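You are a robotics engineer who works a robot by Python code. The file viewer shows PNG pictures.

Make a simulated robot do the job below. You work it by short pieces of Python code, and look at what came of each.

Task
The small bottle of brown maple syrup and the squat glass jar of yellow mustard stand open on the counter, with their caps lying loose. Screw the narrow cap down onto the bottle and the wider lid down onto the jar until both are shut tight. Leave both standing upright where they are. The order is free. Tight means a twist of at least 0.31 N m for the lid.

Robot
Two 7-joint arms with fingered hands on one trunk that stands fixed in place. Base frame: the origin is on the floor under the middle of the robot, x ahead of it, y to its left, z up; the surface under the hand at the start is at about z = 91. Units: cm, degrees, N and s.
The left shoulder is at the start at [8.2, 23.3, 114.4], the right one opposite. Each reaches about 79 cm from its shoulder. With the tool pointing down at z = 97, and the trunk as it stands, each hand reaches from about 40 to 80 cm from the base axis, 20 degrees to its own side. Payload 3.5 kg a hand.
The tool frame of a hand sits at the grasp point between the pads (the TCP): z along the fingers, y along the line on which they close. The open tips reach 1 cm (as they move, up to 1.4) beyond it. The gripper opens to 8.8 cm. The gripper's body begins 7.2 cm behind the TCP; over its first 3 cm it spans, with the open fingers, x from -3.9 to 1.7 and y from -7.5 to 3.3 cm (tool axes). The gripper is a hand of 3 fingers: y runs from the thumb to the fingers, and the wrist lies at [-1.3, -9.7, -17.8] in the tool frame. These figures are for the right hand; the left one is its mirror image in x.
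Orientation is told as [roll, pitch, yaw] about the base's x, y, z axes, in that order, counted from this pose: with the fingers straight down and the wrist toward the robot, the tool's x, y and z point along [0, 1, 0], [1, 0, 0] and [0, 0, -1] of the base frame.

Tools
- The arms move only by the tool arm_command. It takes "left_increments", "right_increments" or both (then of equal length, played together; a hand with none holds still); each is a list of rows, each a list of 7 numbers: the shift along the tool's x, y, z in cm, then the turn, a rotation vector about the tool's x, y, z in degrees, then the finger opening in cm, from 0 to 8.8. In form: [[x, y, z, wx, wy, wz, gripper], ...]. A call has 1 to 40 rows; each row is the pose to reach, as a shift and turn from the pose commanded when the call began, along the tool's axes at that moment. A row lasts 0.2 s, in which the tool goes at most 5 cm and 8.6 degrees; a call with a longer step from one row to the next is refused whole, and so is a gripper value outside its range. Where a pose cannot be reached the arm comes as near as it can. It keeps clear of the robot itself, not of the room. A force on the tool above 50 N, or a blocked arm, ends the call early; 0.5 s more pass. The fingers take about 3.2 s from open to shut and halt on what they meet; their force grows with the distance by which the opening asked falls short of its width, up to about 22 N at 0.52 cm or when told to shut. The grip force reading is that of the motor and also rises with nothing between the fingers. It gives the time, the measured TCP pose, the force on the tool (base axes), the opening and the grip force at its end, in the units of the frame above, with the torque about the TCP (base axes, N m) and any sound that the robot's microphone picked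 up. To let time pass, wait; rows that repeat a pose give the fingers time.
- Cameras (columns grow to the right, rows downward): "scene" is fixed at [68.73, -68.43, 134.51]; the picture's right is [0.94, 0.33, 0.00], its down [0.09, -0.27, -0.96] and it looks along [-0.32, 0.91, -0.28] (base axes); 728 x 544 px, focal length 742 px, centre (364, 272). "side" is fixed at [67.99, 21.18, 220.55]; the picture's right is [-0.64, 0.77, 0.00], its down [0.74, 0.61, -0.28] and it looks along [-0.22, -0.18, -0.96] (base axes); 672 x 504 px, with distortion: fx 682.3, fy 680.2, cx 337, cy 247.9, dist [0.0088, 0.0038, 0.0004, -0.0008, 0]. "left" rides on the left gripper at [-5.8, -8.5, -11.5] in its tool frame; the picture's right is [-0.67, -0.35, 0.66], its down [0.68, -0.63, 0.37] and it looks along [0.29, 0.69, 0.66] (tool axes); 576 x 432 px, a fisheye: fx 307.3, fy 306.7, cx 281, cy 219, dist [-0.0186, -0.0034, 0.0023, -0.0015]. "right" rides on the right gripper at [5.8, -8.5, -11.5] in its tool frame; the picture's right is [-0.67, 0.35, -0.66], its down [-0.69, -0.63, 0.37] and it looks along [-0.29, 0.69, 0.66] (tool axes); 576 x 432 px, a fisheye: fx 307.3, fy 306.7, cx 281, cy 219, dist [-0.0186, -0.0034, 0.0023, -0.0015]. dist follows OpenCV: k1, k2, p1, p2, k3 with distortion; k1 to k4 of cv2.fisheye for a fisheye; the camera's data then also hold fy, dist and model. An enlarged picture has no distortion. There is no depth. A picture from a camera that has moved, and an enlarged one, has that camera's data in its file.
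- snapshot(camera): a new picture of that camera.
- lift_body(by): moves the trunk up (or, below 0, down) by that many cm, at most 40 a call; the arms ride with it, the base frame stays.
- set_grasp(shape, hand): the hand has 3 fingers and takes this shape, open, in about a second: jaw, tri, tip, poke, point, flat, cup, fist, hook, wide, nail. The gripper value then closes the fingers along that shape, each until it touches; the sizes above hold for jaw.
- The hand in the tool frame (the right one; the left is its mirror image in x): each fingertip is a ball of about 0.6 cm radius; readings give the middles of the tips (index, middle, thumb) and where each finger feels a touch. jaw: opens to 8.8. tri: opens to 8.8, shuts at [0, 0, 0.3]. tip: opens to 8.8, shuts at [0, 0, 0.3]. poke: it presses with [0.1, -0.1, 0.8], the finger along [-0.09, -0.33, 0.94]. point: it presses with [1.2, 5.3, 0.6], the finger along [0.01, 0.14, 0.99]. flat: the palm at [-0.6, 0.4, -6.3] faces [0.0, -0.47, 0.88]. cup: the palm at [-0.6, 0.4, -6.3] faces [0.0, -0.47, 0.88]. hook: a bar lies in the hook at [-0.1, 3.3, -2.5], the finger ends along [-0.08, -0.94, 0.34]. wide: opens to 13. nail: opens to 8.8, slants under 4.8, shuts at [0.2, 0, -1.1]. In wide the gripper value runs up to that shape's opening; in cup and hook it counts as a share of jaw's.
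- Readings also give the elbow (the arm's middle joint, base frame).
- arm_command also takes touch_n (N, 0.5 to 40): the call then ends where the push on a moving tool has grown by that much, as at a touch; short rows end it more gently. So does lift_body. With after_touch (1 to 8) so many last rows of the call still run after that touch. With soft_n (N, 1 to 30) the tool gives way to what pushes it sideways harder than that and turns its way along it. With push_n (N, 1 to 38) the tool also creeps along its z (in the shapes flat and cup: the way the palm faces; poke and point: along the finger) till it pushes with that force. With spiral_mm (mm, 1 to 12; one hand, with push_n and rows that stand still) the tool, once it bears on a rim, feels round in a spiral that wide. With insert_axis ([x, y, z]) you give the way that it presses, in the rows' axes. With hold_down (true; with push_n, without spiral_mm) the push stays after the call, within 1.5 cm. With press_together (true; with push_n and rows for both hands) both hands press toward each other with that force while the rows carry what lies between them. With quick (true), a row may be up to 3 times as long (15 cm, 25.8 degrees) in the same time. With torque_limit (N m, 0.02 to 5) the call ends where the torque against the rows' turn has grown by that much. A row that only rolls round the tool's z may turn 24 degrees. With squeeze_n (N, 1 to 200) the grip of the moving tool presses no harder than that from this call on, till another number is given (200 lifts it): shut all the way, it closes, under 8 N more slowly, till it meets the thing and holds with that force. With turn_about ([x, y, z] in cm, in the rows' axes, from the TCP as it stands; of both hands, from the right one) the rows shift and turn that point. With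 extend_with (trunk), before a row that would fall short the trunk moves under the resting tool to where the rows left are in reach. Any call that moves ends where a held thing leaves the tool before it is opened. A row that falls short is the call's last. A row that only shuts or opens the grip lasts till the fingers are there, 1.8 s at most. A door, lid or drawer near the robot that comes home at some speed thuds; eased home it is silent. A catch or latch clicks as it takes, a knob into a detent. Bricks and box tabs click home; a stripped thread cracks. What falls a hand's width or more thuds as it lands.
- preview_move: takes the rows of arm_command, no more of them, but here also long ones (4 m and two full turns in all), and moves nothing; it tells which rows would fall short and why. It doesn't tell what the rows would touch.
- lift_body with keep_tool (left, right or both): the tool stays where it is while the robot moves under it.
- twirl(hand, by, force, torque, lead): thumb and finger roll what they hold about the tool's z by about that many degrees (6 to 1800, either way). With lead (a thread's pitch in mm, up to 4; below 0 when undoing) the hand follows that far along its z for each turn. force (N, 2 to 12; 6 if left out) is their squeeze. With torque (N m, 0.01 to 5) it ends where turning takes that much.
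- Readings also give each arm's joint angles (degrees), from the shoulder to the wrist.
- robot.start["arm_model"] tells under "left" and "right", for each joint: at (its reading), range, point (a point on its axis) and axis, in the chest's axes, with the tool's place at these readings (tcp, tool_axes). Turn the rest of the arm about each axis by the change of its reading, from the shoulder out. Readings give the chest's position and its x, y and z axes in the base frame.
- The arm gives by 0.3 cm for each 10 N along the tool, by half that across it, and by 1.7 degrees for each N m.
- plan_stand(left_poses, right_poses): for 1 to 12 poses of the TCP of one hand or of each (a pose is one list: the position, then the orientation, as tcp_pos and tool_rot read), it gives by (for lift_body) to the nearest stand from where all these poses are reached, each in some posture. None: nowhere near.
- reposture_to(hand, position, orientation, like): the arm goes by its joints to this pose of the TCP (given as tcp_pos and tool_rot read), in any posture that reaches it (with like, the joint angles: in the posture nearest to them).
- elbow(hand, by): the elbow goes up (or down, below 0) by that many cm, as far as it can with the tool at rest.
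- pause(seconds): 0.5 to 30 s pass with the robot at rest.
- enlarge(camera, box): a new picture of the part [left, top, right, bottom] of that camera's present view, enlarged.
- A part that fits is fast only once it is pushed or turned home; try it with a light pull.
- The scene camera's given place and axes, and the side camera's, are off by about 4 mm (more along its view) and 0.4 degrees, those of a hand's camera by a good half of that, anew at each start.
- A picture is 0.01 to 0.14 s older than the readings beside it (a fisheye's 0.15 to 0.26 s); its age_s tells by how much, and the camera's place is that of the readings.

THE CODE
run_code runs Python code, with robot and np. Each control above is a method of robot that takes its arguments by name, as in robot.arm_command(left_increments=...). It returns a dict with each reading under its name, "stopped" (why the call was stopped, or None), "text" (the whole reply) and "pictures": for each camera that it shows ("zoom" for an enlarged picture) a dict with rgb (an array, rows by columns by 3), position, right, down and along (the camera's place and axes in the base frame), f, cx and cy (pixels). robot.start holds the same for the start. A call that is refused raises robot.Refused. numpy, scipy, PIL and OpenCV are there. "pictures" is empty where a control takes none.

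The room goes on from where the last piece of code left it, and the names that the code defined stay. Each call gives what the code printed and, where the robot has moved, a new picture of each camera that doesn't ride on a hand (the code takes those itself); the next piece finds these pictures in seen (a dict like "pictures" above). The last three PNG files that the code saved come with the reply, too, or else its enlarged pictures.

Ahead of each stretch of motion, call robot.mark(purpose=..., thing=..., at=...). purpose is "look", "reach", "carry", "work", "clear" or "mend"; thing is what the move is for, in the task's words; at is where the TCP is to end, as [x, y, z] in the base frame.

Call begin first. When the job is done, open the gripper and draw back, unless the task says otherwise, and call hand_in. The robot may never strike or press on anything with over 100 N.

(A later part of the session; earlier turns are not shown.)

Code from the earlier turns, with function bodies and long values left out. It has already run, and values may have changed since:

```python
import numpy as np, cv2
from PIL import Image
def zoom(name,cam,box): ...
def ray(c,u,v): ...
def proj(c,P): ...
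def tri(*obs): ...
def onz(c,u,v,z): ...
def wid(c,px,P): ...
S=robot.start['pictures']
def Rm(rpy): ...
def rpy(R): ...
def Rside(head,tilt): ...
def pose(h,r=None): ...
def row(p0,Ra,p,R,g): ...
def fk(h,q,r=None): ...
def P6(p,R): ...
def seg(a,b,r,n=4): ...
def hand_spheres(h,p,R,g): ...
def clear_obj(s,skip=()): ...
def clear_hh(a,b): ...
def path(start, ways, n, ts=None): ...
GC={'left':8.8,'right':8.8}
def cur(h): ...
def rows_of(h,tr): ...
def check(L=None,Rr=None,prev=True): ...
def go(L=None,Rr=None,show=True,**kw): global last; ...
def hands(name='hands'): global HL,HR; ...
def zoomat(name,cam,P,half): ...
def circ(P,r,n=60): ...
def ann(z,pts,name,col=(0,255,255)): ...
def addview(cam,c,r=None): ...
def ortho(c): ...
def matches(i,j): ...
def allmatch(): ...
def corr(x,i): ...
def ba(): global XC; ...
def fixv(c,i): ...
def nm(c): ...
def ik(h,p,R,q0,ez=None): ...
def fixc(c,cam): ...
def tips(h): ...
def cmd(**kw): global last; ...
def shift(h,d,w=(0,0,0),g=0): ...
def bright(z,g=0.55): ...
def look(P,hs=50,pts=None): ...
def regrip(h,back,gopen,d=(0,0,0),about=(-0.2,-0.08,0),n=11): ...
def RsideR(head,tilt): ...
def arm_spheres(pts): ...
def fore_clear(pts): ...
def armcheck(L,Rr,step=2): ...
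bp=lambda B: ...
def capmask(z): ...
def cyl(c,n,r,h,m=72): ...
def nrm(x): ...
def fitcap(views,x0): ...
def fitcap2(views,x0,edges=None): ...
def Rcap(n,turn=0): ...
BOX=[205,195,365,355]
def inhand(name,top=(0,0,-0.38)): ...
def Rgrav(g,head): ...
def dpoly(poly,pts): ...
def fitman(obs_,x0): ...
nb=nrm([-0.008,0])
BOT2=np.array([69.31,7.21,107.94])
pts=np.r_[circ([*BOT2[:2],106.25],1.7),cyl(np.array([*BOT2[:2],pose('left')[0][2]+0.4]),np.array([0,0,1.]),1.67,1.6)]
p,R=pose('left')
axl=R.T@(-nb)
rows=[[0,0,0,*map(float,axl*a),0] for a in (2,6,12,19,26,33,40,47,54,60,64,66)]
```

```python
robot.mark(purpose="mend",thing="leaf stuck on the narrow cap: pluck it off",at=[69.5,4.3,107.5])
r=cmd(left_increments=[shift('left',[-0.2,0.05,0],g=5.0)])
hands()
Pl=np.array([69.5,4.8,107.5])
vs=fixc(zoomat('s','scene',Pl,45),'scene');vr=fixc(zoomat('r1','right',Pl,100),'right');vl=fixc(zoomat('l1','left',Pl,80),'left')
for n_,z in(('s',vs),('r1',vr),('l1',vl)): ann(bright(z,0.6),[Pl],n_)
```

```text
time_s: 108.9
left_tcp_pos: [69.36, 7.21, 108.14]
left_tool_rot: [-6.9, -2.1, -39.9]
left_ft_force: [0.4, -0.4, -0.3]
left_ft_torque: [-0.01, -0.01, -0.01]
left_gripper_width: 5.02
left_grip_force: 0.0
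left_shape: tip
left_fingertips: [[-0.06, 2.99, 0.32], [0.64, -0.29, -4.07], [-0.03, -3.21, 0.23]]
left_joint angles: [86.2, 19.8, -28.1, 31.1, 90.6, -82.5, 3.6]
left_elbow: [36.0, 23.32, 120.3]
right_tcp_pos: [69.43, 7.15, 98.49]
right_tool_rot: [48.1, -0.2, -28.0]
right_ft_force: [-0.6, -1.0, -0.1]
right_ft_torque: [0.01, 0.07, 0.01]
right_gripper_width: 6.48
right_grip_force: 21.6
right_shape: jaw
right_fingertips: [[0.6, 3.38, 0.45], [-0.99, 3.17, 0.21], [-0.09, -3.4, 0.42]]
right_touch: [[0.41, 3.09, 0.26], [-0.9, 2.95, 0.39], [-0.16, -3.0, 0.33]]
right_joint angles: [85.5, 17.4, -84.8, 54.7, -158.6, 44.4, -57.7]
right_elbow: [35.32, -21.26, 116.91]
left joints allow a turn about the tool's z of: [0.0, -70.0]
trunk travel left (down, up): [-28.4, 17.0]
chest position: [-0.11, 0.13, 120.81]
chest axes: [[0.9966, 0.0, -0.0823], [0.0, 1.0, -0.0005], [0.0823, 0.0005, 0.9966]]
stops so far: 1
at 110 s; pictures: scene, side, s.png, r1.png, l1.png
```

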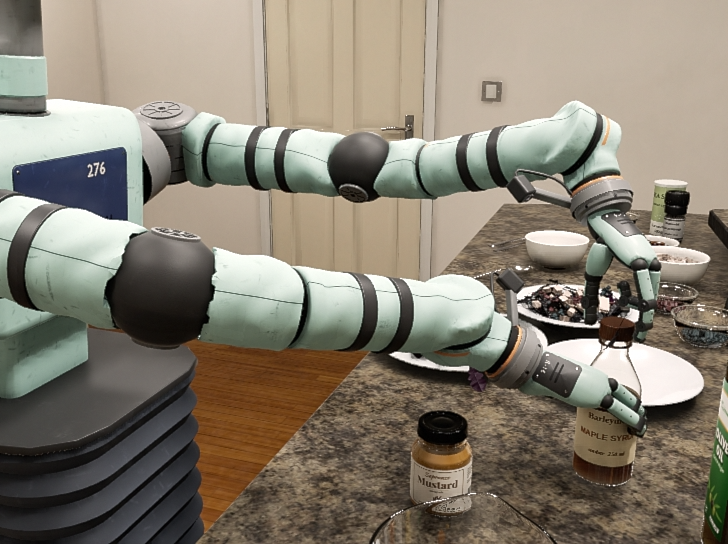

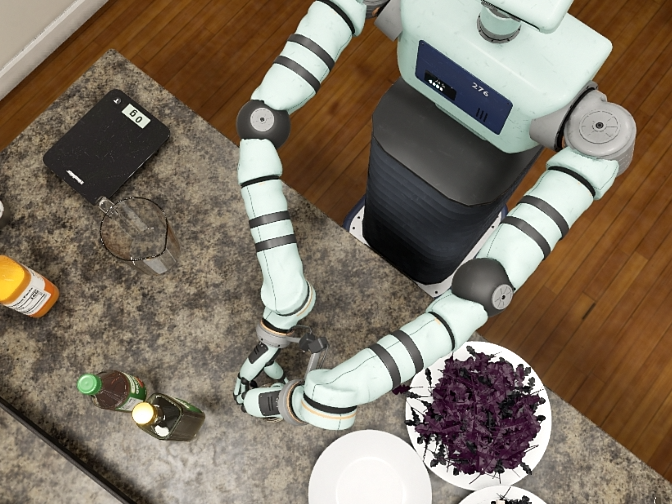

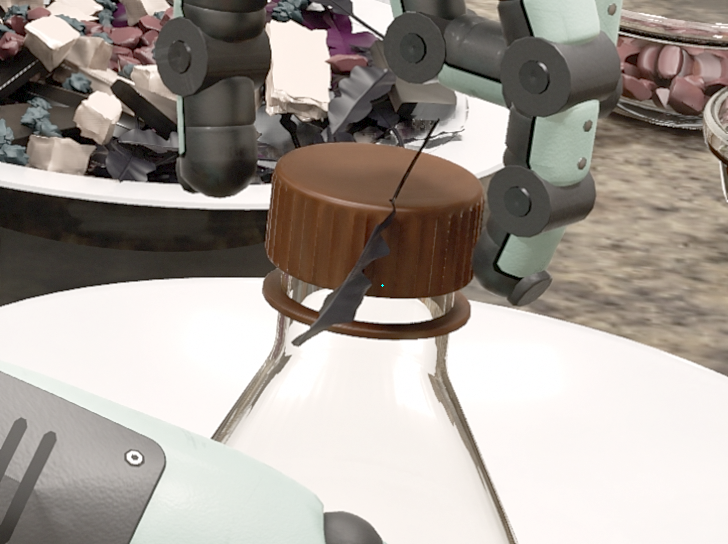

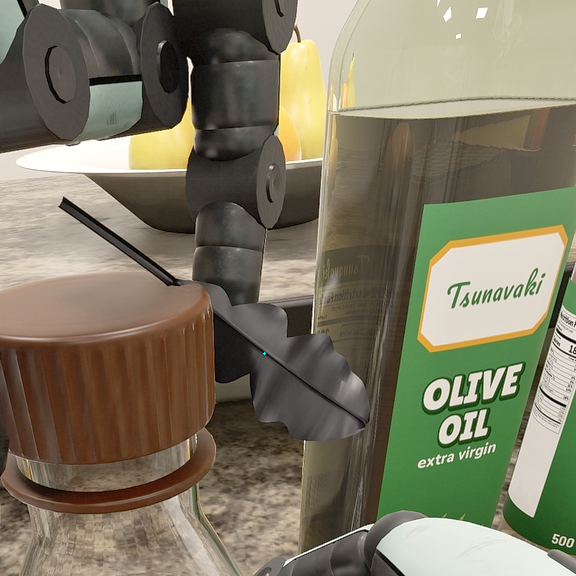

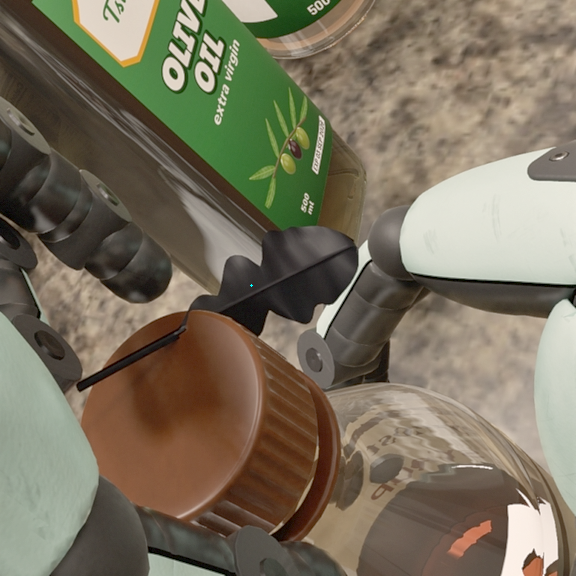

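```python
st=tri((vs,438,120),(vr,62,203));ed=tri((vs,393,203),(vr,186,284));tp=tri((vs,294,344),(vr,366,426));print(st,ed,tp)
dl_=np.mean([proj(vl,P_[0])[0]-np.array(uv) for P_,uv in((st,(78,387)),(ed,(184,326)),(tp,(357,245)))],0);print(dl_)
up=tri((vr,329,336),(vl,*(dl_+(267,232))));lo=tri((vr,295,438),(vl,*(dl_+(305,323))));print(up,lo)
al=tp[0]-ed[0];print(np.linalg.norm(al));al/=np.linalg.norm(al);nl=np.cross(al,up[0]-lo[0]);nl/=np.linalg.norm(nl)*np.sign(nl[0]);print('along',al,'normal',nl)
print('tips read',tips('left'));print('index seen',tri((vs,505,270),(vl,*(dl_+(143,273)))), proj(vs,tips('left')))
print('right knuckle',tri((vs,352,540),(vr,403,540)))
```

```text
(array([ 70.13,   7.44, 109.54]), [0.03, 0.03]) (array([ 69.55,   5.9 , 108.53]), [0.02, 0.02]) (array([ 68.24,   3.59, 106.76]), [0.0, 0.0])
[ 2.9501185  -1.42901591]
(array([ 69.37,   3.89, 107.68]), [0.02, 0.02]) (array([ 69.06,   4.62, 106.3 ]), [0.23, 0.23])
3.1914103465395973
along [-0.41047683 -0.72381792 -0.55461373] normal [ 0.90596886 -0.25462742 -0.33820896]
tips read [[ 71.6    5.21 107.94]
 [ 69.75   8.35 112.09]
 [ 66.87   9.22 107.8 ]]
index seen (array([ 71.36,   4.99, 107.95]), [0.0, 0.0]) [[520.73064143 267.83248473]
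 [430.02131847 -41.49080165]
 [230.99149107 162.07405552]]
right knuckle (array([ 69.39,   2.19, 104.02]), [0.07, 0.07])
at 110 s; pictures: none, as the robot has not moved
```

```python
PL=np.array([69.1,4.2,107.45]);RLf=Rm([0,0,-16])
p,R=pose('left')
L=path(cur('left'),[(np.array([69.25,5.3,108.25]),Rm([-2,-1,-24]),5.0),(PL,RLf,3.0)],9)
check(L,None)
pv=robot.preview_move(left_increments=rows_of('left',L))['text']
if pv.startswith('every row'):
    r=go(L,None)
    hands()
    vs=fixc(zoomat('s','scene',Pl,45),'scene');vr=fixc(zoomat('r1','right',Pl,100),'right');vl=fixc(zoomat('l1','left',Pl,80),'left')
    for n_,z in(('s',vs),('r1',vr),('l1',vl)): ann(bright(z,0.6),tips('left')[0]+np.linspace(0,1,15)[:,None]*(tips('left')[2]-tips('left')[0]),n_)
```

```text
hand-hand 2.3 {'Lbot': 4.9, 'Lneck': 0.5, 'Lsh': 3.1, 'Rbot': -0.0, 'Rneck': 1.3, 'Rjarlid': 4.1, 'Rsh': 0.5}
left max step 0.49 3.7
every row is in reach
left fingertips at the last pose, as now bent (base frame): [[71.9, 3.2, 107.1], [68.9, 4.8, 111.4], [66.0, 5.0, 107.1]]
time_s: 115.6
left_tcp_pos: [69.02, 4.22, 107.49]
left_tool_rot: [0.0, -0.3, -16.4]
left_ft_force: [-0.1, -0.7, 0.5]
left_ft_torque: [-0.02, 0.02, 0.0]
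left_gripper_width: 2.87
left_grip_force: 0.0
left_shape: tip
left_fingertips: [[-0.03, 1.97, 0.28], [0.77, -0.28, -4.06], [-0.02, -2.14, 0.23]]
left_joint angles: [84.7, 18.7, -39.8, 46.3, 71.3, -83.7, 44.6]
left_elbow: [35.49, 22.53, 118.8]
right_tcp_pos: [69.45, 7.11, 98.47]
right_tool_rot: [48.0, -0.4, -28.0]
right_ft_force: [-0.1, -0.7, 0.0]
right_ft_torque: [-0.04, 0.0, 0.0]
right_gripper_width: 6.48
right_grip_force: 22.1
right_shape: jaw
right_fingertips: [[0.6, 3.38, 0.45], [-0.89, 3.25, 0.25], [0.06, -3.35, 0.37]]
right_touch: [[0.39, 3.1, 0.29], [-0.87, 2.92, 0.33], [0.02, -3.12, 0.24]]
right_joint angles: [85.5, 17.4, -84.8, 54.7, -158.9, 44.4, -57.6]
right_elbow: [35.32, -21.26, 116.91]
left joints allow a turn about the tool's z of: [30.0, -40.0]
trunk travel left (down, up): [-28.4, 17.0]
chest position: [-0.09, 0.09, 120.81]
chest axes: [[0.9966, 0.0, -0.0825], [0.0, 1.0, -0.0002], [0.0825, 0.0002, 0.9966]]
stops so far: 1
at 117 s; pictures: scene, side, s.png, r1.png, l1.png
```

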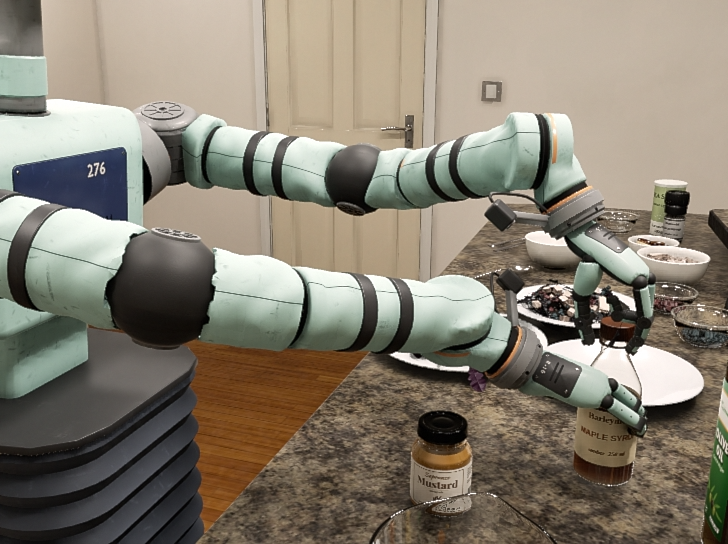

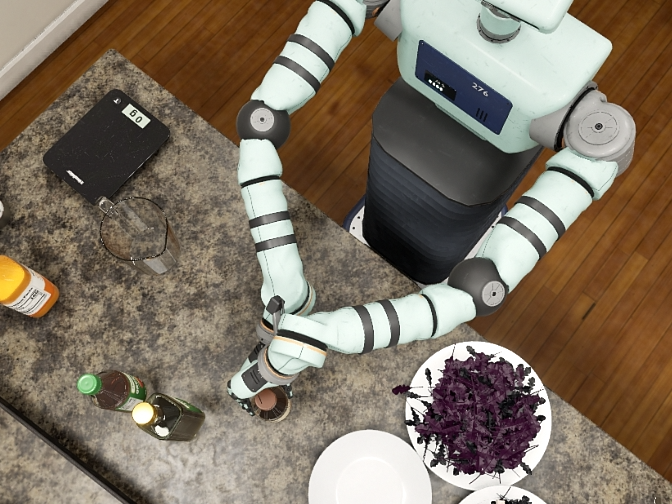

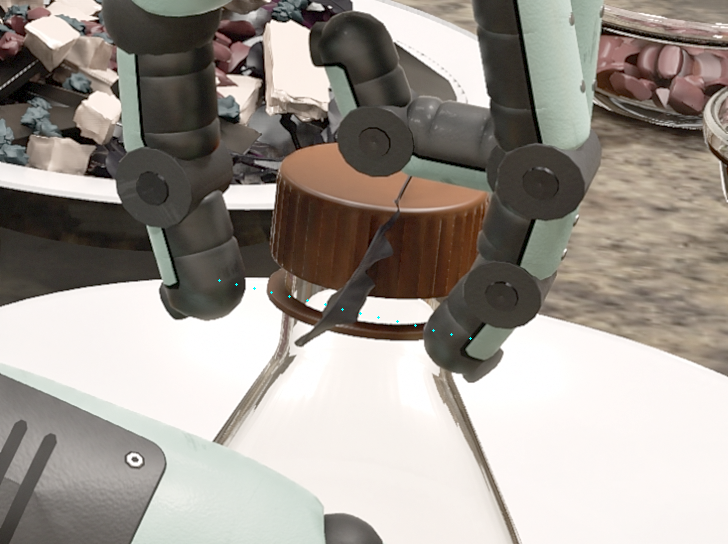

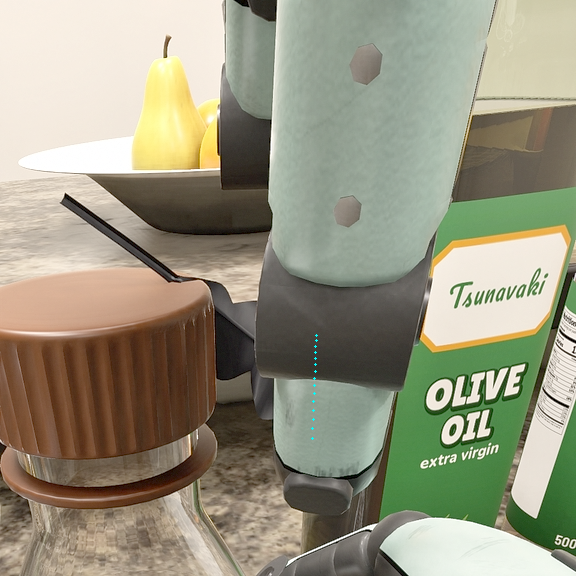

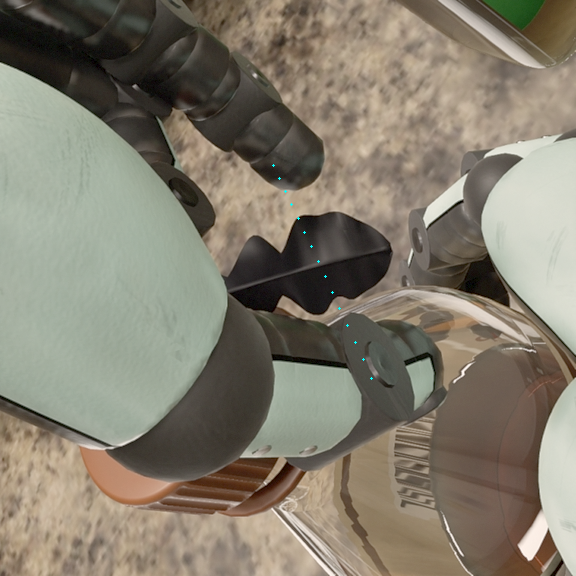

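```python
r=cmd(left_increments=[shift('left',[0.05,0.05,0.05],g=0)],squeeze_n=4)
rows=[shift('left',np.array([-0.4,-2.4,1.8])*t) for t in(0.08,0.22,0.42,0.65,0.87,1)]
r=cmd(left_increments=rows)
hands()
vs=fixc(zoomat('s','scene',Pl+[0,0,1],55),'scene');vr=fixc(zoomat('r1','right',Pl+[0,-1,1],130),'right');vl=fixc(zoom('l1','left',BOX),'left')
for n_,z in(('s',vs),('r1',vr),('l1',vl)): ann(bright(z,0.6),tips('left'),n_)
```

```text
time_s: 121.1
left_tcp_pos: [69.02, 4.24, 107.5]
left_tool_rot: [0.0, -0.3, -16.4]
left_ft_force: [-1.0, 0.9, 0.2]
left_ft_torque: [-0.02, 0.0, 0.03]
left_gripper_width: 0.0
left_grip_force: 3.9
left_shape: tip
left_fingertips: [[-0.16, 0.42, 0.37], [0.77, -0.28, -4.06], [0.01, -0.51, 0.38]]
left_joint angles: [84.7, 18.7, -39.8, 46.3, 71.3, -83.7, 44.6]
left_elbow: [35.49, 22.53, 118.8]
right_tcp_pos: [69.44, 7.12, 98.47]
right_tool_rot: [48.0, -0.4, -28.1]
right_ft_force: [0.3, -0.4, 0.7]
right_ft_torque: [-0.07, 0.04, -0.01]
right_gripper_width: 6.48
right_grip_force: 22.0
right_shape: jaw
right_fingertips: [[0.6, 3.38, 0.45], [-0.89, 3.25, 0.25], [0.06, -3.35, 0.37]]
right_touch: [[0.4, 3.1, 0.3], [-0.84, 2.9, 0.3], [-0.04, -3.06, 0.22]]
right_joint angles: [85.5, 17.4, -84.8, 54.7, -158.8, 44.4, -57.6]
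right_elbow: [35.32, -21.26, 116.91]
left joints allow a turn about the tool's z of: [30.0, -40.0]
trunk travel left (down, up): [-28.4, 17.0]
chest position: [-0.09, 0.1, 120.81]
chest axes: [[0.9966, 0.0, -0.0824], [0.0, 1.0, -0.0002], [0.0824, 0.0002, 0.9966]]
stops so far: 1
time_s: 122.9
left_tcp_pos: [68.67, 1.6, 109.34]
left_tool_rot: [0.0, -0.3, -16.4]
left_ft_force: [-0.2, 0.4, 0.4]
left_ft_torque: [0.03, 0.02, 0.03]
left_gripper_width: 0.0
left_grip_force: 3.5
left_shape: tip
left_fingertips: [[-0.26, 0.37, 0.38], [0.72, -0.29, -4.21], [0.14, -0.5, 0.21]]
left_joint angles: [88.4, 15.6, -39.7, 42.8, 71.4, -84.9, 45.9]
left_elbow: [35.26, 20.71, 120.47]
right_tcp_pos: [69.44, 7.11, 98.47]
right_tool_rot: [48.1, -0.3, -28.0]
right_ft_force: [0.6, 0.4, 0.3]
right_ft_torque: [-0.03, 0.04, -0.02]
right_gripper_width: 6.48
right_grip_force: 21.3
right_shape: jaw
right_fingertips: [[0.6, 3.38, 0.45], [-0.89, 3.25, 0.25], [0.06, -3.35, 0.37]]
right_touch: [[0.48, 3.14, 0.28], [-0.91, 2.93, 0.33], [-0.01, -3.06, 0.34]]
right_joint angles: [85.5, 17.3, -84.8, 54.6, -158.8, 44.4, -57.6]
right_elbow: [35.37, -21.46, 117.15]
left joints allow a turn about the tool's z of: [30.0, -40.0]
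trunk travel left (down, up): [-28.4, 17.0]
chest position: [-0.1, 0.08, 120.81]
chest axes: [[0.9966, 0.0, -0.0824], [0.0, 1.0, 0.0], [0.0824, 0.0, 0.9966]]
stops so far: 1
at 124 s; pictures: scene, side, s.png, r1.png, l1.png
```

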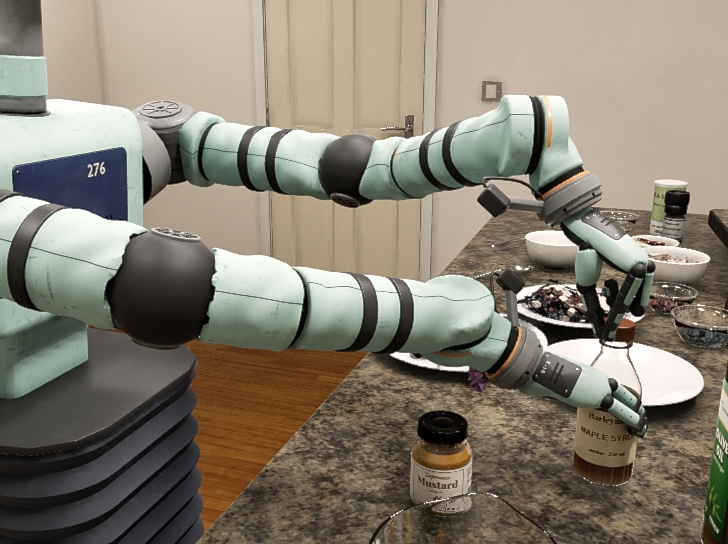

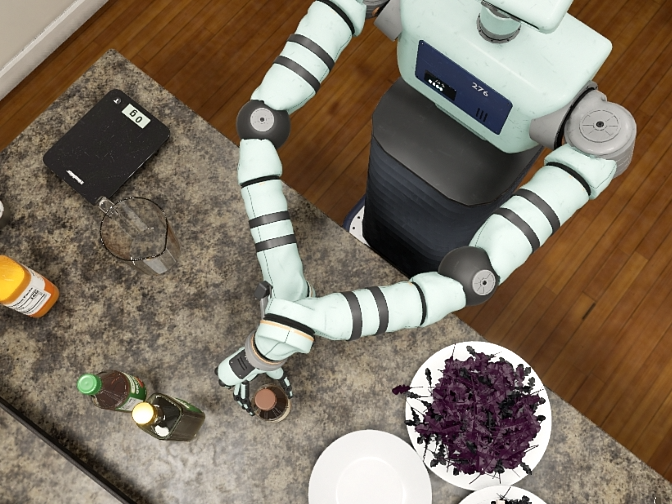

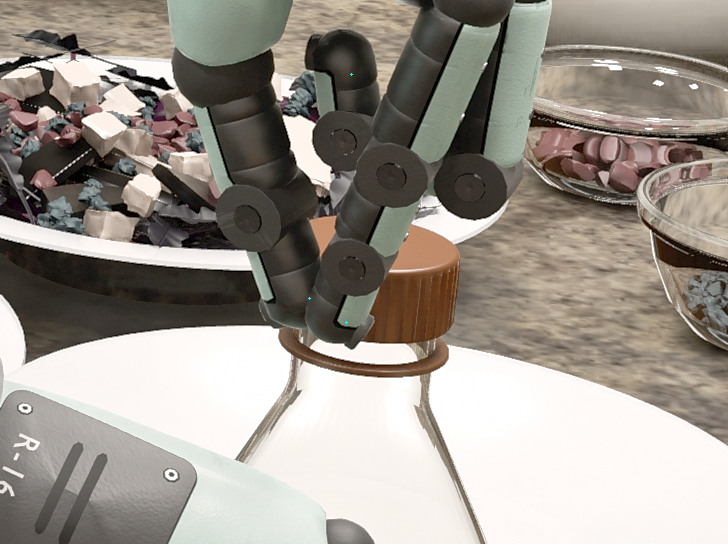

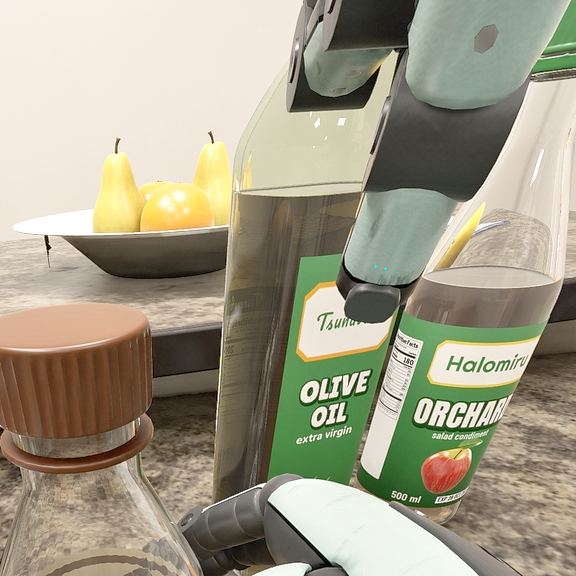

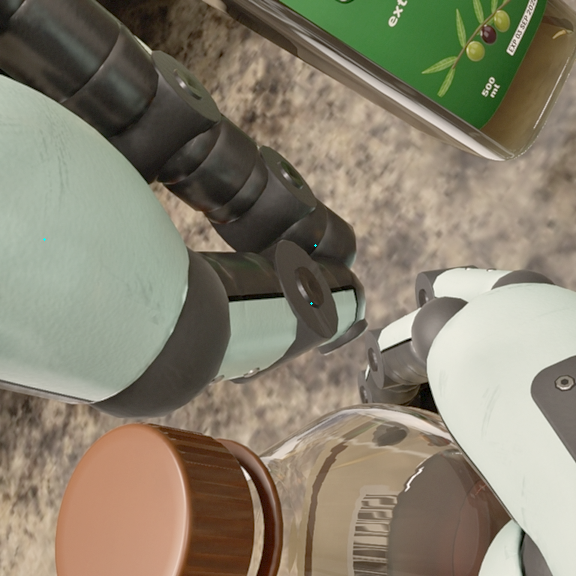

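```python
o,d=ray(vr,47,248);uv=proj(HR,o+45*d)[0];print(uv)
z=fixc(zoom('r1','right',[int(uv[0]-48),int(max(0,uv[1]-36)),int(uv[0]+48),int(uv[1]+36)]),'right')
print('bowl',tri((S['right'],868-576,55),(S['left'],290,22)))
hands()
```

```text
[233.01253715  38.48094804]
bowl (array([130.85,  -4.67, 101.86]), [0.36, 0.36])
at 127 s; pictures: r1.png, hands.png
```

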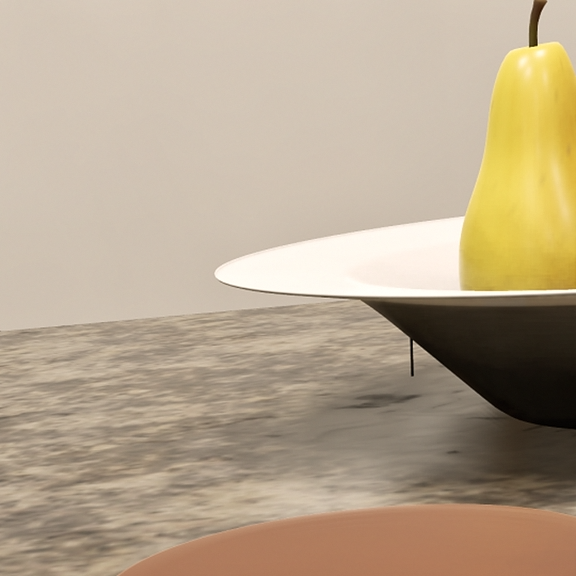

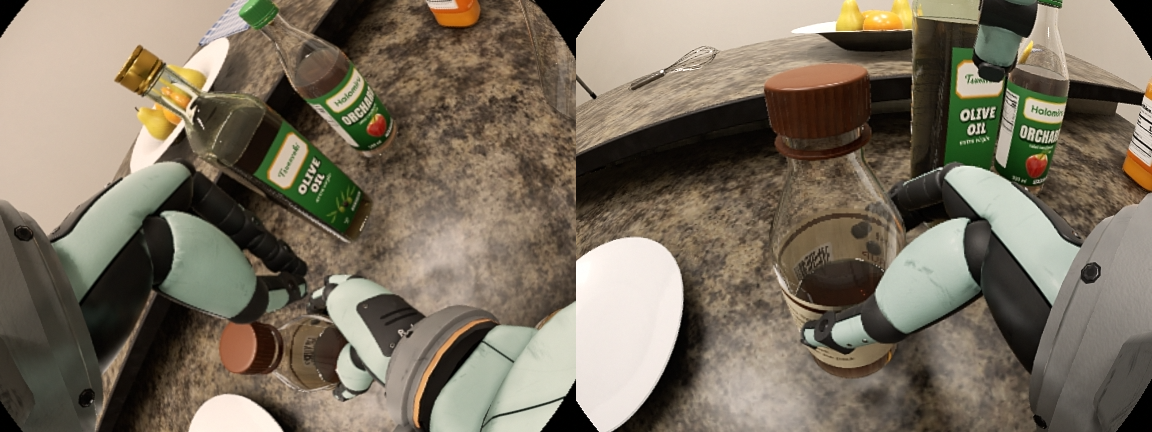

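```python
PC=np.array([69.58,7.22,108.2]);RC2=Rm([0,-0.3,-10])
robot.mark(purpose="reach",thing="narrow cap",at=[float(v) for v in PC])
p,R=pose('left');GC['left']=5.4
L=path(cur('left'),[(np.array([69.0,3.6,109.4]),Rm([0,-0.3,-13]),5.4),(PC,RC2,5.4)],16,ts=[0.62,1])
r=go(L,None,squeeze_n=8,touch_n=3)
pts=np.r_[circ([*BOT2[:2],106.25],1.7),cyl(np.array([*BOT2[:2],108.6]),np.array([0,0,1.]),1.67,1.6),tips('left')]
look(BOT2,55,pts)
```

```text
time_s: 130.9
left_tcp_pos: [69.49, 7.5, 108.08]
left_tool_rot: [-0.1, -0.3, -10.0]
left_ft_force: [-1.1, -0.4, -0.2]
left_ft_torque: [0.0, 0.04, -0.01]
left_gripper_width: 5.54
left_grip_force: 0.0
left_shape: tip
left_fingertips: [[-0.01, 3.36, 0.38], [0.77, -0.37, -3.88], [-0.01, -3.43, 0.2]]
left_joint angles: [83.8, 21.7, -38.9, 48.8, 70.2, -87.3, 50.7]
left_elbow: [35.41, 24.15, 118.74]
right_tcp_pos: [69.44, 7.12, 98.47]
right_tool_rot: [48.0, -0.4, -28.0]
right_ft_force: [0.0, 0.3, -0.7]
right_ft_torque: [-0.05, 0.01, 0.01]
right_gripper_width: 6.48
right_grip_force: 21.9
right_shape: jaw
right_fingertips: [[0.6, 3.38, 0.45], [-0.89, 3.25, 0.25], [0.06, -3.35, 0.37]]
right_touch: [[0.44, 3.09, 0.32], [-0.89, 2.88, 0.29], [-0.02, -3.11, 0.18]]
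right_joint angles: [85.5, 17.4, -84.8, 54.7, -158.8, 44.4, -57.6]
right_elbow: [35.18, -21.7, 117.19]
left joints allow a turn about the tool's z of: [30.0, -40.0]
trunk travel left (down, up): [-28.4, 17.0]
chest position: [-0.09, 0.11, 120.81]
chest axes: [[0.9966, 0.0, -0.0824], [0.0, 1.0, -0.0003], [0.0824, 0.0003, 0.9966]]
stops so far: 1
at 132 s; pictures: scene, side, s.png, r1.png, l1.png
```

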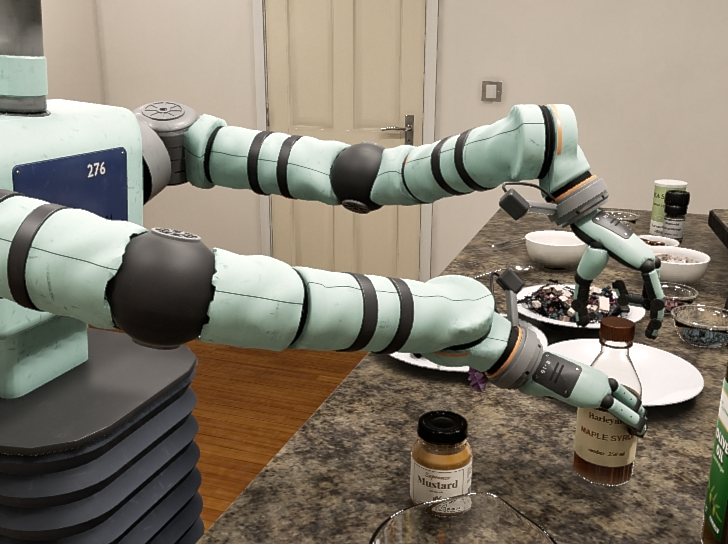

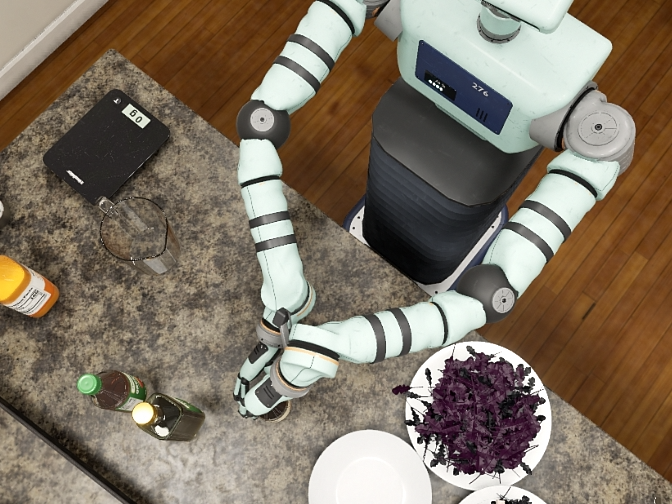

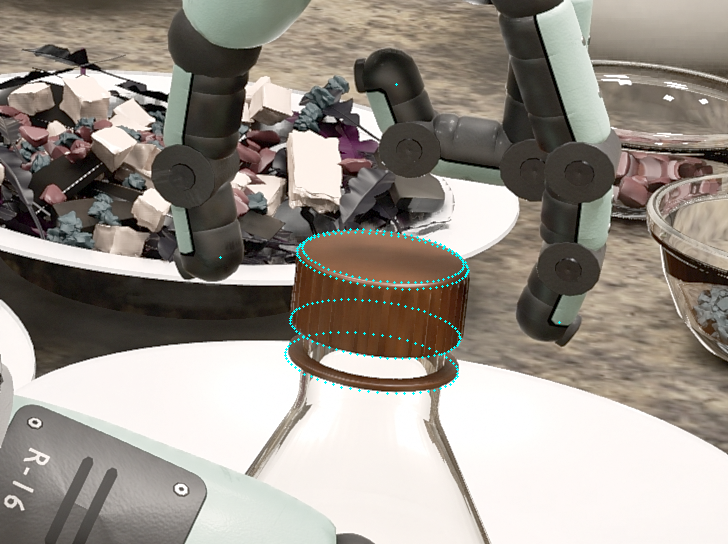

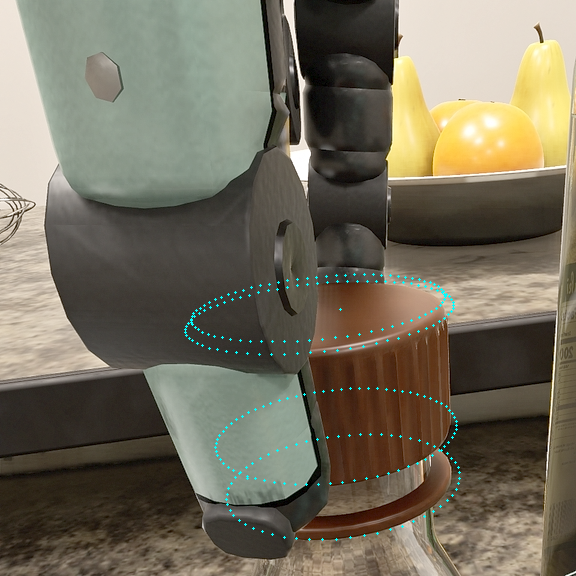

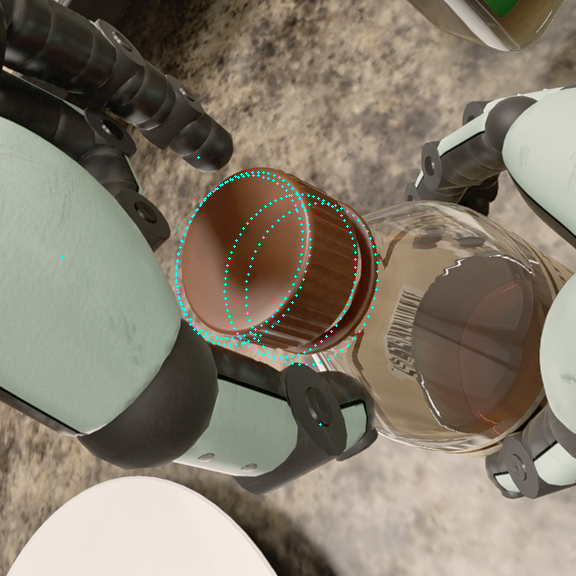

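```python
r=cmd(left_increments=[shift('left',[0.02,-0.17,0.05],g=4.2)])
robot.mark(purpose="work",thing="narrow cap: screw onto the syrup bottle",at=[69.5,7.25,107.7])
last=robot.twirl(hand='left',by=360,force=8,torque=0.12,lead=3);print(last['text'])
look(BOT2,55,pts[:-3])
```

```text
time_s: 135.5
left_tcp_pos: [69.62, 7.09, 108.21]
left_tool_rot: [-0.2, 0.0, -9.5]
left_ft_force: [-0.2, -0.1, 0.0]
left_ft_torque: [0.0, 0.02, 0.03]
left_gripper_width: 4.59
left_grip_force: 0.0
left_shape: tip
left_fingertips: [[0.02, 2.73, 0.42], [0.77, -0.37, -3.88], [0.05, -2.86, 0.18]]
left_joint angles: [84.4, 21.0, -39.0, 47.6, 70.0, -87.2, 50.9]
left_elbow: [35.56, 24.02, 119.15]
right_tcp_pos: [69.44, 7.12, 98.47]
right_tool_rot: [48.3, -0.4, -28.0]
right_ft_force: [-0.2, 0.4, -0.2]
right_ft_torque: [-0.04, 0.02, -0.02]
right_gripper_width: 6.48
right_grip_force: 21.7
right_shape: jaw
right_fingertips: [[0.6, 3.38, 0.45], [-0.89, 3.25, 0.25], [0.06, -3.35, 0.37]]
right_touch: [[0.4, 3.08, 0.27], [-0.94, 2.89, 0.33], [0.01, -3.11, 0.12]]
right_joint angles: [85.5, 17.4, -84.8, 54.7, -158.8, 44.4, -57.6]
right_elbow: [35.27, -21.05, 116.91]
left joints allow a turn about the tool's z of: [30.0, -40.0]
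trunk travel left (down, up): [-28.4, 17.0]
chest position: [-0.09, 0.09, 120.81]
chest axes: [[0.9966, 0.0, -0.0824], [0.0, 1.0, -0.0002], [0.0824, 0.0002, 0.9966]]
stops so far: 1
time_s: 148.6
left_tcp_pos: [69.5, 7.3, 108.02]
left_tool_rot: [-0.2, -0.1, -9.5]
left_ft_force: [0.4, 0.1, -0.2]
left_mean force: [0.43, -0.64, 0.01]
left_ft_torque: [0.0, 0.01, 0.0]
left_gripper_width: 2.88
left_grip_force: 0.0
left_shape: tip
left_fingertips: [[-0.88, 2.14, 0.27], [0.73, -0.17, -4.23], [0.94, -2.28, 0.34]]
left_joint angles: [84.1, 21.2, -39.0, 48.1, 69.9, -87.2, 51.1]
left_elbow: [35.76, 23.96, 119.09]
right_tcp_pos: [69.47, 7.12, 98.48]
right_tool_rot: [48.3, -0.4, -28.0]
right_ft_force: [0.8, 0.7, 0.2]
right_mean force: [-0.22, 0.47, -0.06]
right_ft_torque: [-0.01, 0.0, -0.01]
right_gripper_width: 6.48
right_grip_force: 21.8
right_shape: jaw
right_fingertips: [[0.6, 3.38, 0.45], [-0.83, 3.22, 0.26], [0.06, -3.35, 0.37]]
right_touch: [[0.46, 3.12, 0.34], [-0.76, 2.88, 0.3], [-0.08, -3.08, 0.2]]
right_joint angles: [85.5, 17.4, -84.8, 54.7, -158.8, 44.4, -57.6]
right_elbow: [35.31, -21.26, 117.15]
trunk travel left (down, up): [-28.4, 17.0]
chest position: [-0.08, 0.11, 120.81]
chest axes: [[0.9966, 0.0, -0.0825], [0.0, 1.0, -0.0003], [0.0825, 0.0003, 0.9966]]
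stops so far: 1
fingers rolled: 158.0
strokes: 5
stopped: the twist at the wrist rose to the torque asked for
at 149 s; pictures: scene, side, s.png, r1.png, l1.png
```

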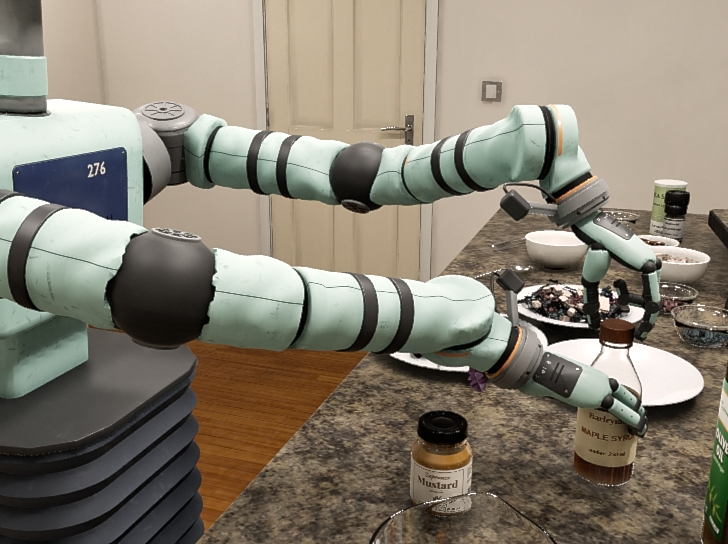

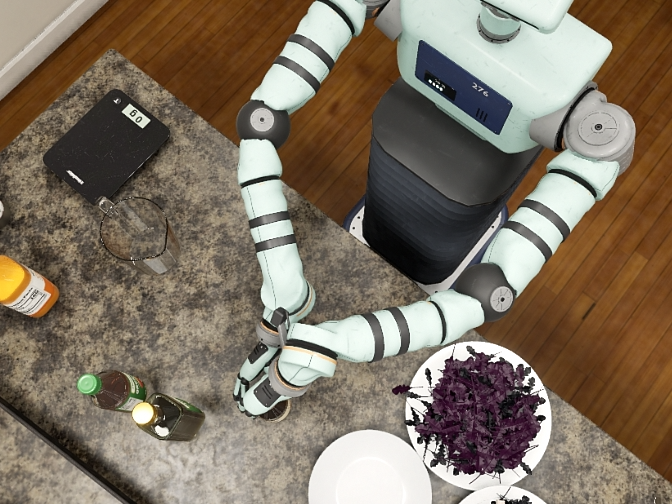

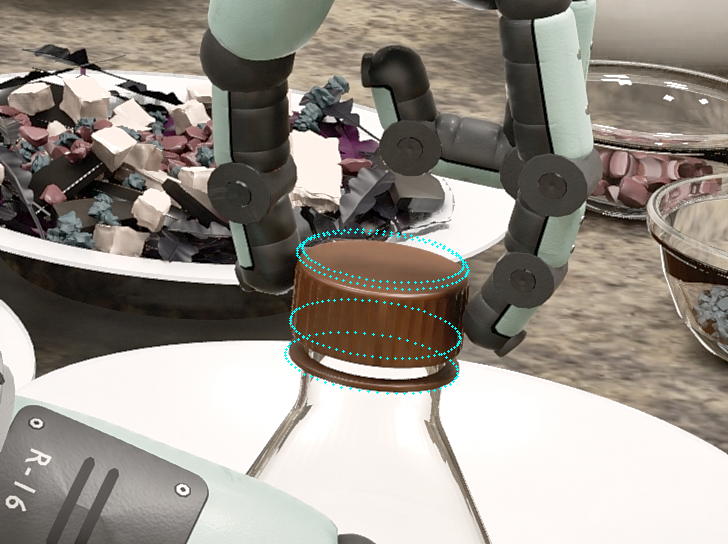

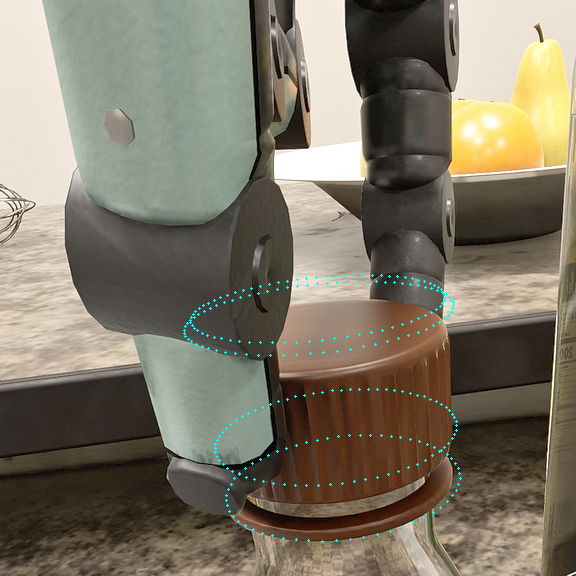

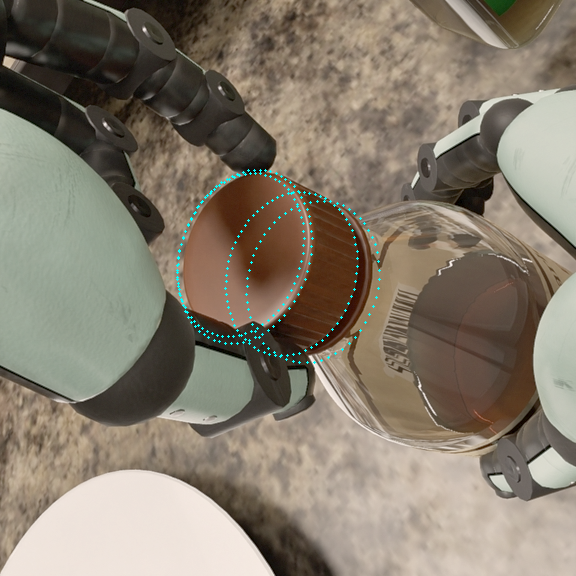

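```python
rows=[[0,0,0,0,0,-a,4.4] for a in(2,9,19,28,32)]+[[0,0,0,0,0,-32,0]]
r=cmd(left_increments=rows,turn_about=[0,-0.08,0],squeeze_n=16)
print(tips('left'))
ok=r['stopped'] is None and 'left_touch' in r and 2.0<r['left_gripper_width']<3.4
if ok:
    r=cmd(left_increments=[[0,0,0.0008*a,0,0,float(a),0] for a in range(4,69,4)],torque_limit=0.2,turn_about=[0,-0.08,0])
look(BOT2,55,pts[:-3])
```

```text
time_s: 151.7
left_tcp_pos: [69.54, 7.32, 108.0]
left_tool_rot: [0.1, -0.2, 22.4]
left_ft_force: [0.4, 0.3, 1.0]
left_ft_torque: [-0.02, 0.01, 0.03]
left_gripper_width: 2.69
left_grip_force: 15.9
left_shape: tip
left_fingertips: [[-0.12, 1.89, 0.29], [0.72, -0.37, -4.51], [0.02, -2.14, 0.2]]
left_touch: [[-0.07, 1.57, 0.27], -, [0.0, -1.62, 0.26]]
left_joint angles: [89.6, 13.7, -42.1, 38.2, 60.6, -100.0, 87.5]
left_elbow: [35.33, 19.4, 121.02]
right_tcp_pos: [69.46, 7.08, 98.48]
right_tool_rot: [48.3, -0.4, -28.0]
right_ft_force: [-0.5, 0.0, -0.6]
right_ft_torque: [-0.04, -0.06, 0.01]
right_gripper_width: 6.44
right_grip_force: 22.5
right_shape: jaw
right_fingertips: [[0.52, 3.34, 0.4], [-0.83, 3.22, 0.26], [0.06, -3.35, 0.37]]
right_touch: [[0.41, 3.03, 0.26], [-0.86, 2.85, 0.33], [0.02, -3.12, 0.15]]
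right_joint angles: [85.5, 17.4, -84.8, 54.8, -158.9, 44.4, -57.5]
right_elbow: [35.31, -21.26, 117.15]
left joints allow a turn about the tool's z of: [70.0, -10.0]
trunk travel left (down, up): [-28.4, 17.0]
chest position: [-0.07, 0.08, 120.81]
chest axes: [[0.9966, 0.0, -0.0827], [0.0, 1.0, -0.0001], [0.0827, 0.0001, 0.9966]]
stops so far: 1
[[ 71.33   7.93 107.72]
 [ 68.91   7.83 112.51]
 [ 67.55   6.52 107.79]]
time_s: 154.0
left_tcp_pos: [69.52, 7.36, 108.05]
left_tool_rot: [0.3, -0.3, 2.1]
left_ft_force: [0.3, 0.4, 0.1]
left_ft_torque: [0.01, -0.05, 0.24]
left_gripper_width: 2.56
left_grip_force: 15.7
left_shape: tip
left_fingertips: [[0.03, 1.95, 0.3], [0.68, -0.27, -4.94], [-0.34, -1.98, 0.28]]
left_touch: [[-0.05, 1.61, 0.3], -, [-0.38, -1.57, 0.24]]
left_joint angles: [85.9, 19.9, -42.7, 47.0, 66.7, -91.1, 66.0]
left_elbow: [35.6, 23.14, 119.74]
right_tcp_pos: [69.49, 7.12, 98.49]
right_tool_rot: [47.8, -0.4, -28.7]
right_ft_force: [0.0, 1.1, -0.2]
right_ft_torque: [-0.07, -0.01, -0.23]
right_gripper_width: 6.49
right_grip_force: 22.1
right_shape: jaw
right_fingertips: [[0.45, 3.39, 0.35], [-0.96, 3.22, 0.16], [0.15, -3.46, 0.4]]
right_touch: [[0.41, 3.07, 0.21], [-0.85, 2.92, 0.34], [0.08, -3.07, 0.29]]
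right_joint angles: [85.7, 17.1, -84.9, 54.6, -159.3, 45.3, -57.2]
right_elbow: [35.2, -21.35, 117.23]
left joints allow a turn about the tool's z of: [50.0, -30.0]
trunk travel left (down, up): [-28.4, 17.0]
chest position: [-0.08, 0.12, 120.79]
chest axes: [[0.9966, 0.0, -0.0826], [0.0, 1.0, -0.0004], [0.0826, 0.0004, 0.9966]]
stops so far: 1
stopped in row 6 (left hand): the torque grew by the amount asked; the commanded pose is now the measured one
at 154 s; pictures: scene, side, s.png, r1.png, l1.png
```

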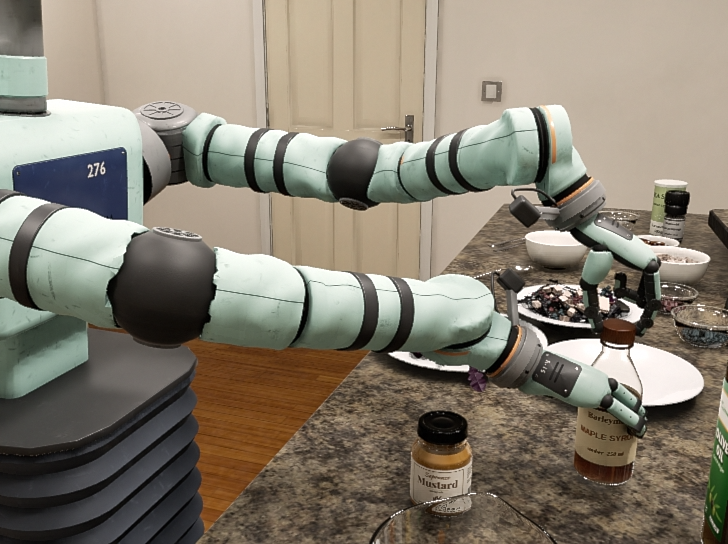

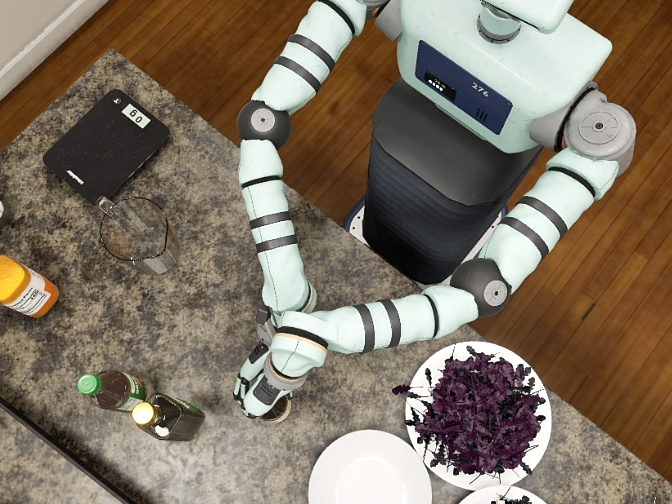

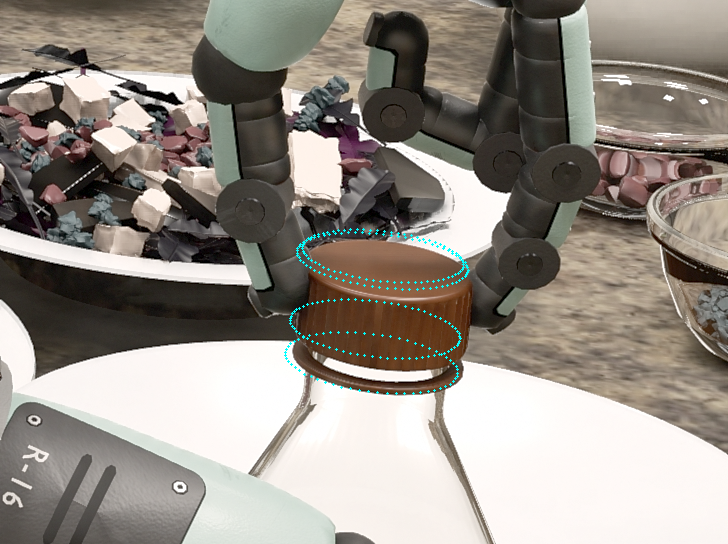

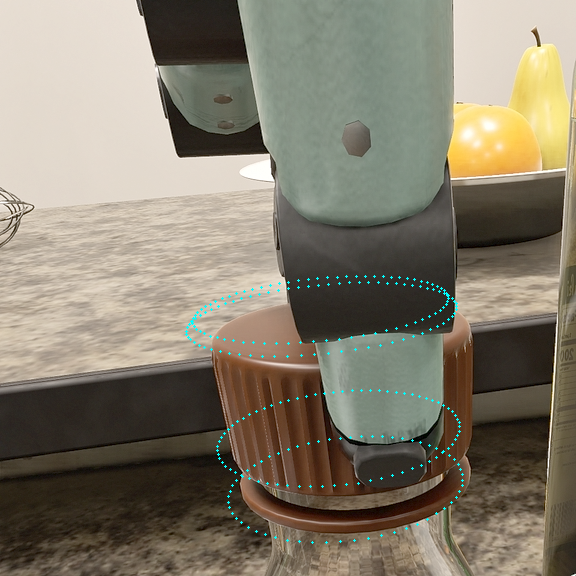

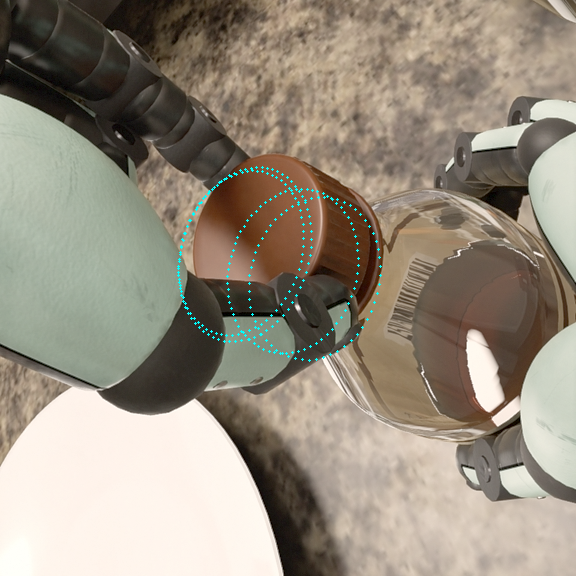

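```python
r=cmd(left_increments=[[0,0,0,0,0,float(a),0] for a in np.arange(1.5,24.1,1.5)],torque_limit=0.12,turn_about=[-0.1,0,0],squeeze_n=22)
hands()
vs=fixc(zoomat('s','scene',BOT2-[0,0,0.5],40),'scene');vr=fixc(zoomat('r1','right',BOT2-[0,0,0.7],70),'right');v2=fixc(zoomat('s2','scene',BOT2-[0,0,8],100),'scene')
for n_,z in(('s',vs),('r1',vr),('s2',v2)): Image.fromarray(bright(z,0.65)['rgb']).save(n_+'.png')
```

```text
time_s: 156.6
left_tcp_pos: [69.53, 7.36, 108.0]
left_tool_rot: [0.6, -0.5, -4.7]
left_ft_force: [-0.6, 1.1, -0.3]
left_ft_torque: [0.0, -0.06, 0.33]
left_gripper_width: 2.37
left_grip_force: 21.6
left_shape: tip
left_fingertips: [[-0.13, 1.86, 0.23], [0.68, -0.27, -4.94], [-0.24, -1.98, 0.22]]
left_touch: [[-0.13, 1.74, 0.34], -, [-0.23, -1.54, 0.28]]
left_joint angles: [84.9, 21.0, -41.6, 48.1, 68.3, -88.1, 57.6]
left_elbow: [35.37, 23.93, 119.45]
right_tcp_pos: [69.52, 6.92, 98.63]
right_tool_rot: [47.8, 0.0, -29.6]
right_ft_force: [-0.2, -0.7, 0.5]
right_ft_torque: [0.0, 0.07, -0.37]
right_gripper_width: 6.6
right_grip_force: 21.9
right_shape: jaw
right_fingertips: [[0.57, 3.41, 0.34], [-0.86, 3.18, 0.21], [-0.1, -3.43, 0.44]]
right_touch: [[0.53, 3.03, 0.11], [-0.88, 2.82, 0.33], [-0.16, -3.06, 0.31]]
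right_joint angles: [85.9, 16.9, -85.0, 54.4, -159.1, 46.2, -57.0]
right_elbow: [35.1, -21.23, 117.05]
left joints allow a turn about the tool's z of: [40.0, -40.0]
trunk travel left (down, up): [-28.4, 17.0]
chest position: [-0.09, 0.11, 120.79]
chest axes: [[0.9966, 0.0, -0.0826], [0.0, 1.0, -0.0003], [0.0826, 0.0003, 0.9966]]
stops so far: 1
stopped in row 6 (left hand): the torque grew by the amount asked; the commanded pose is now the measured one
at 157 s; pictures: scene, side, s.png, r1.png, s2.png
```

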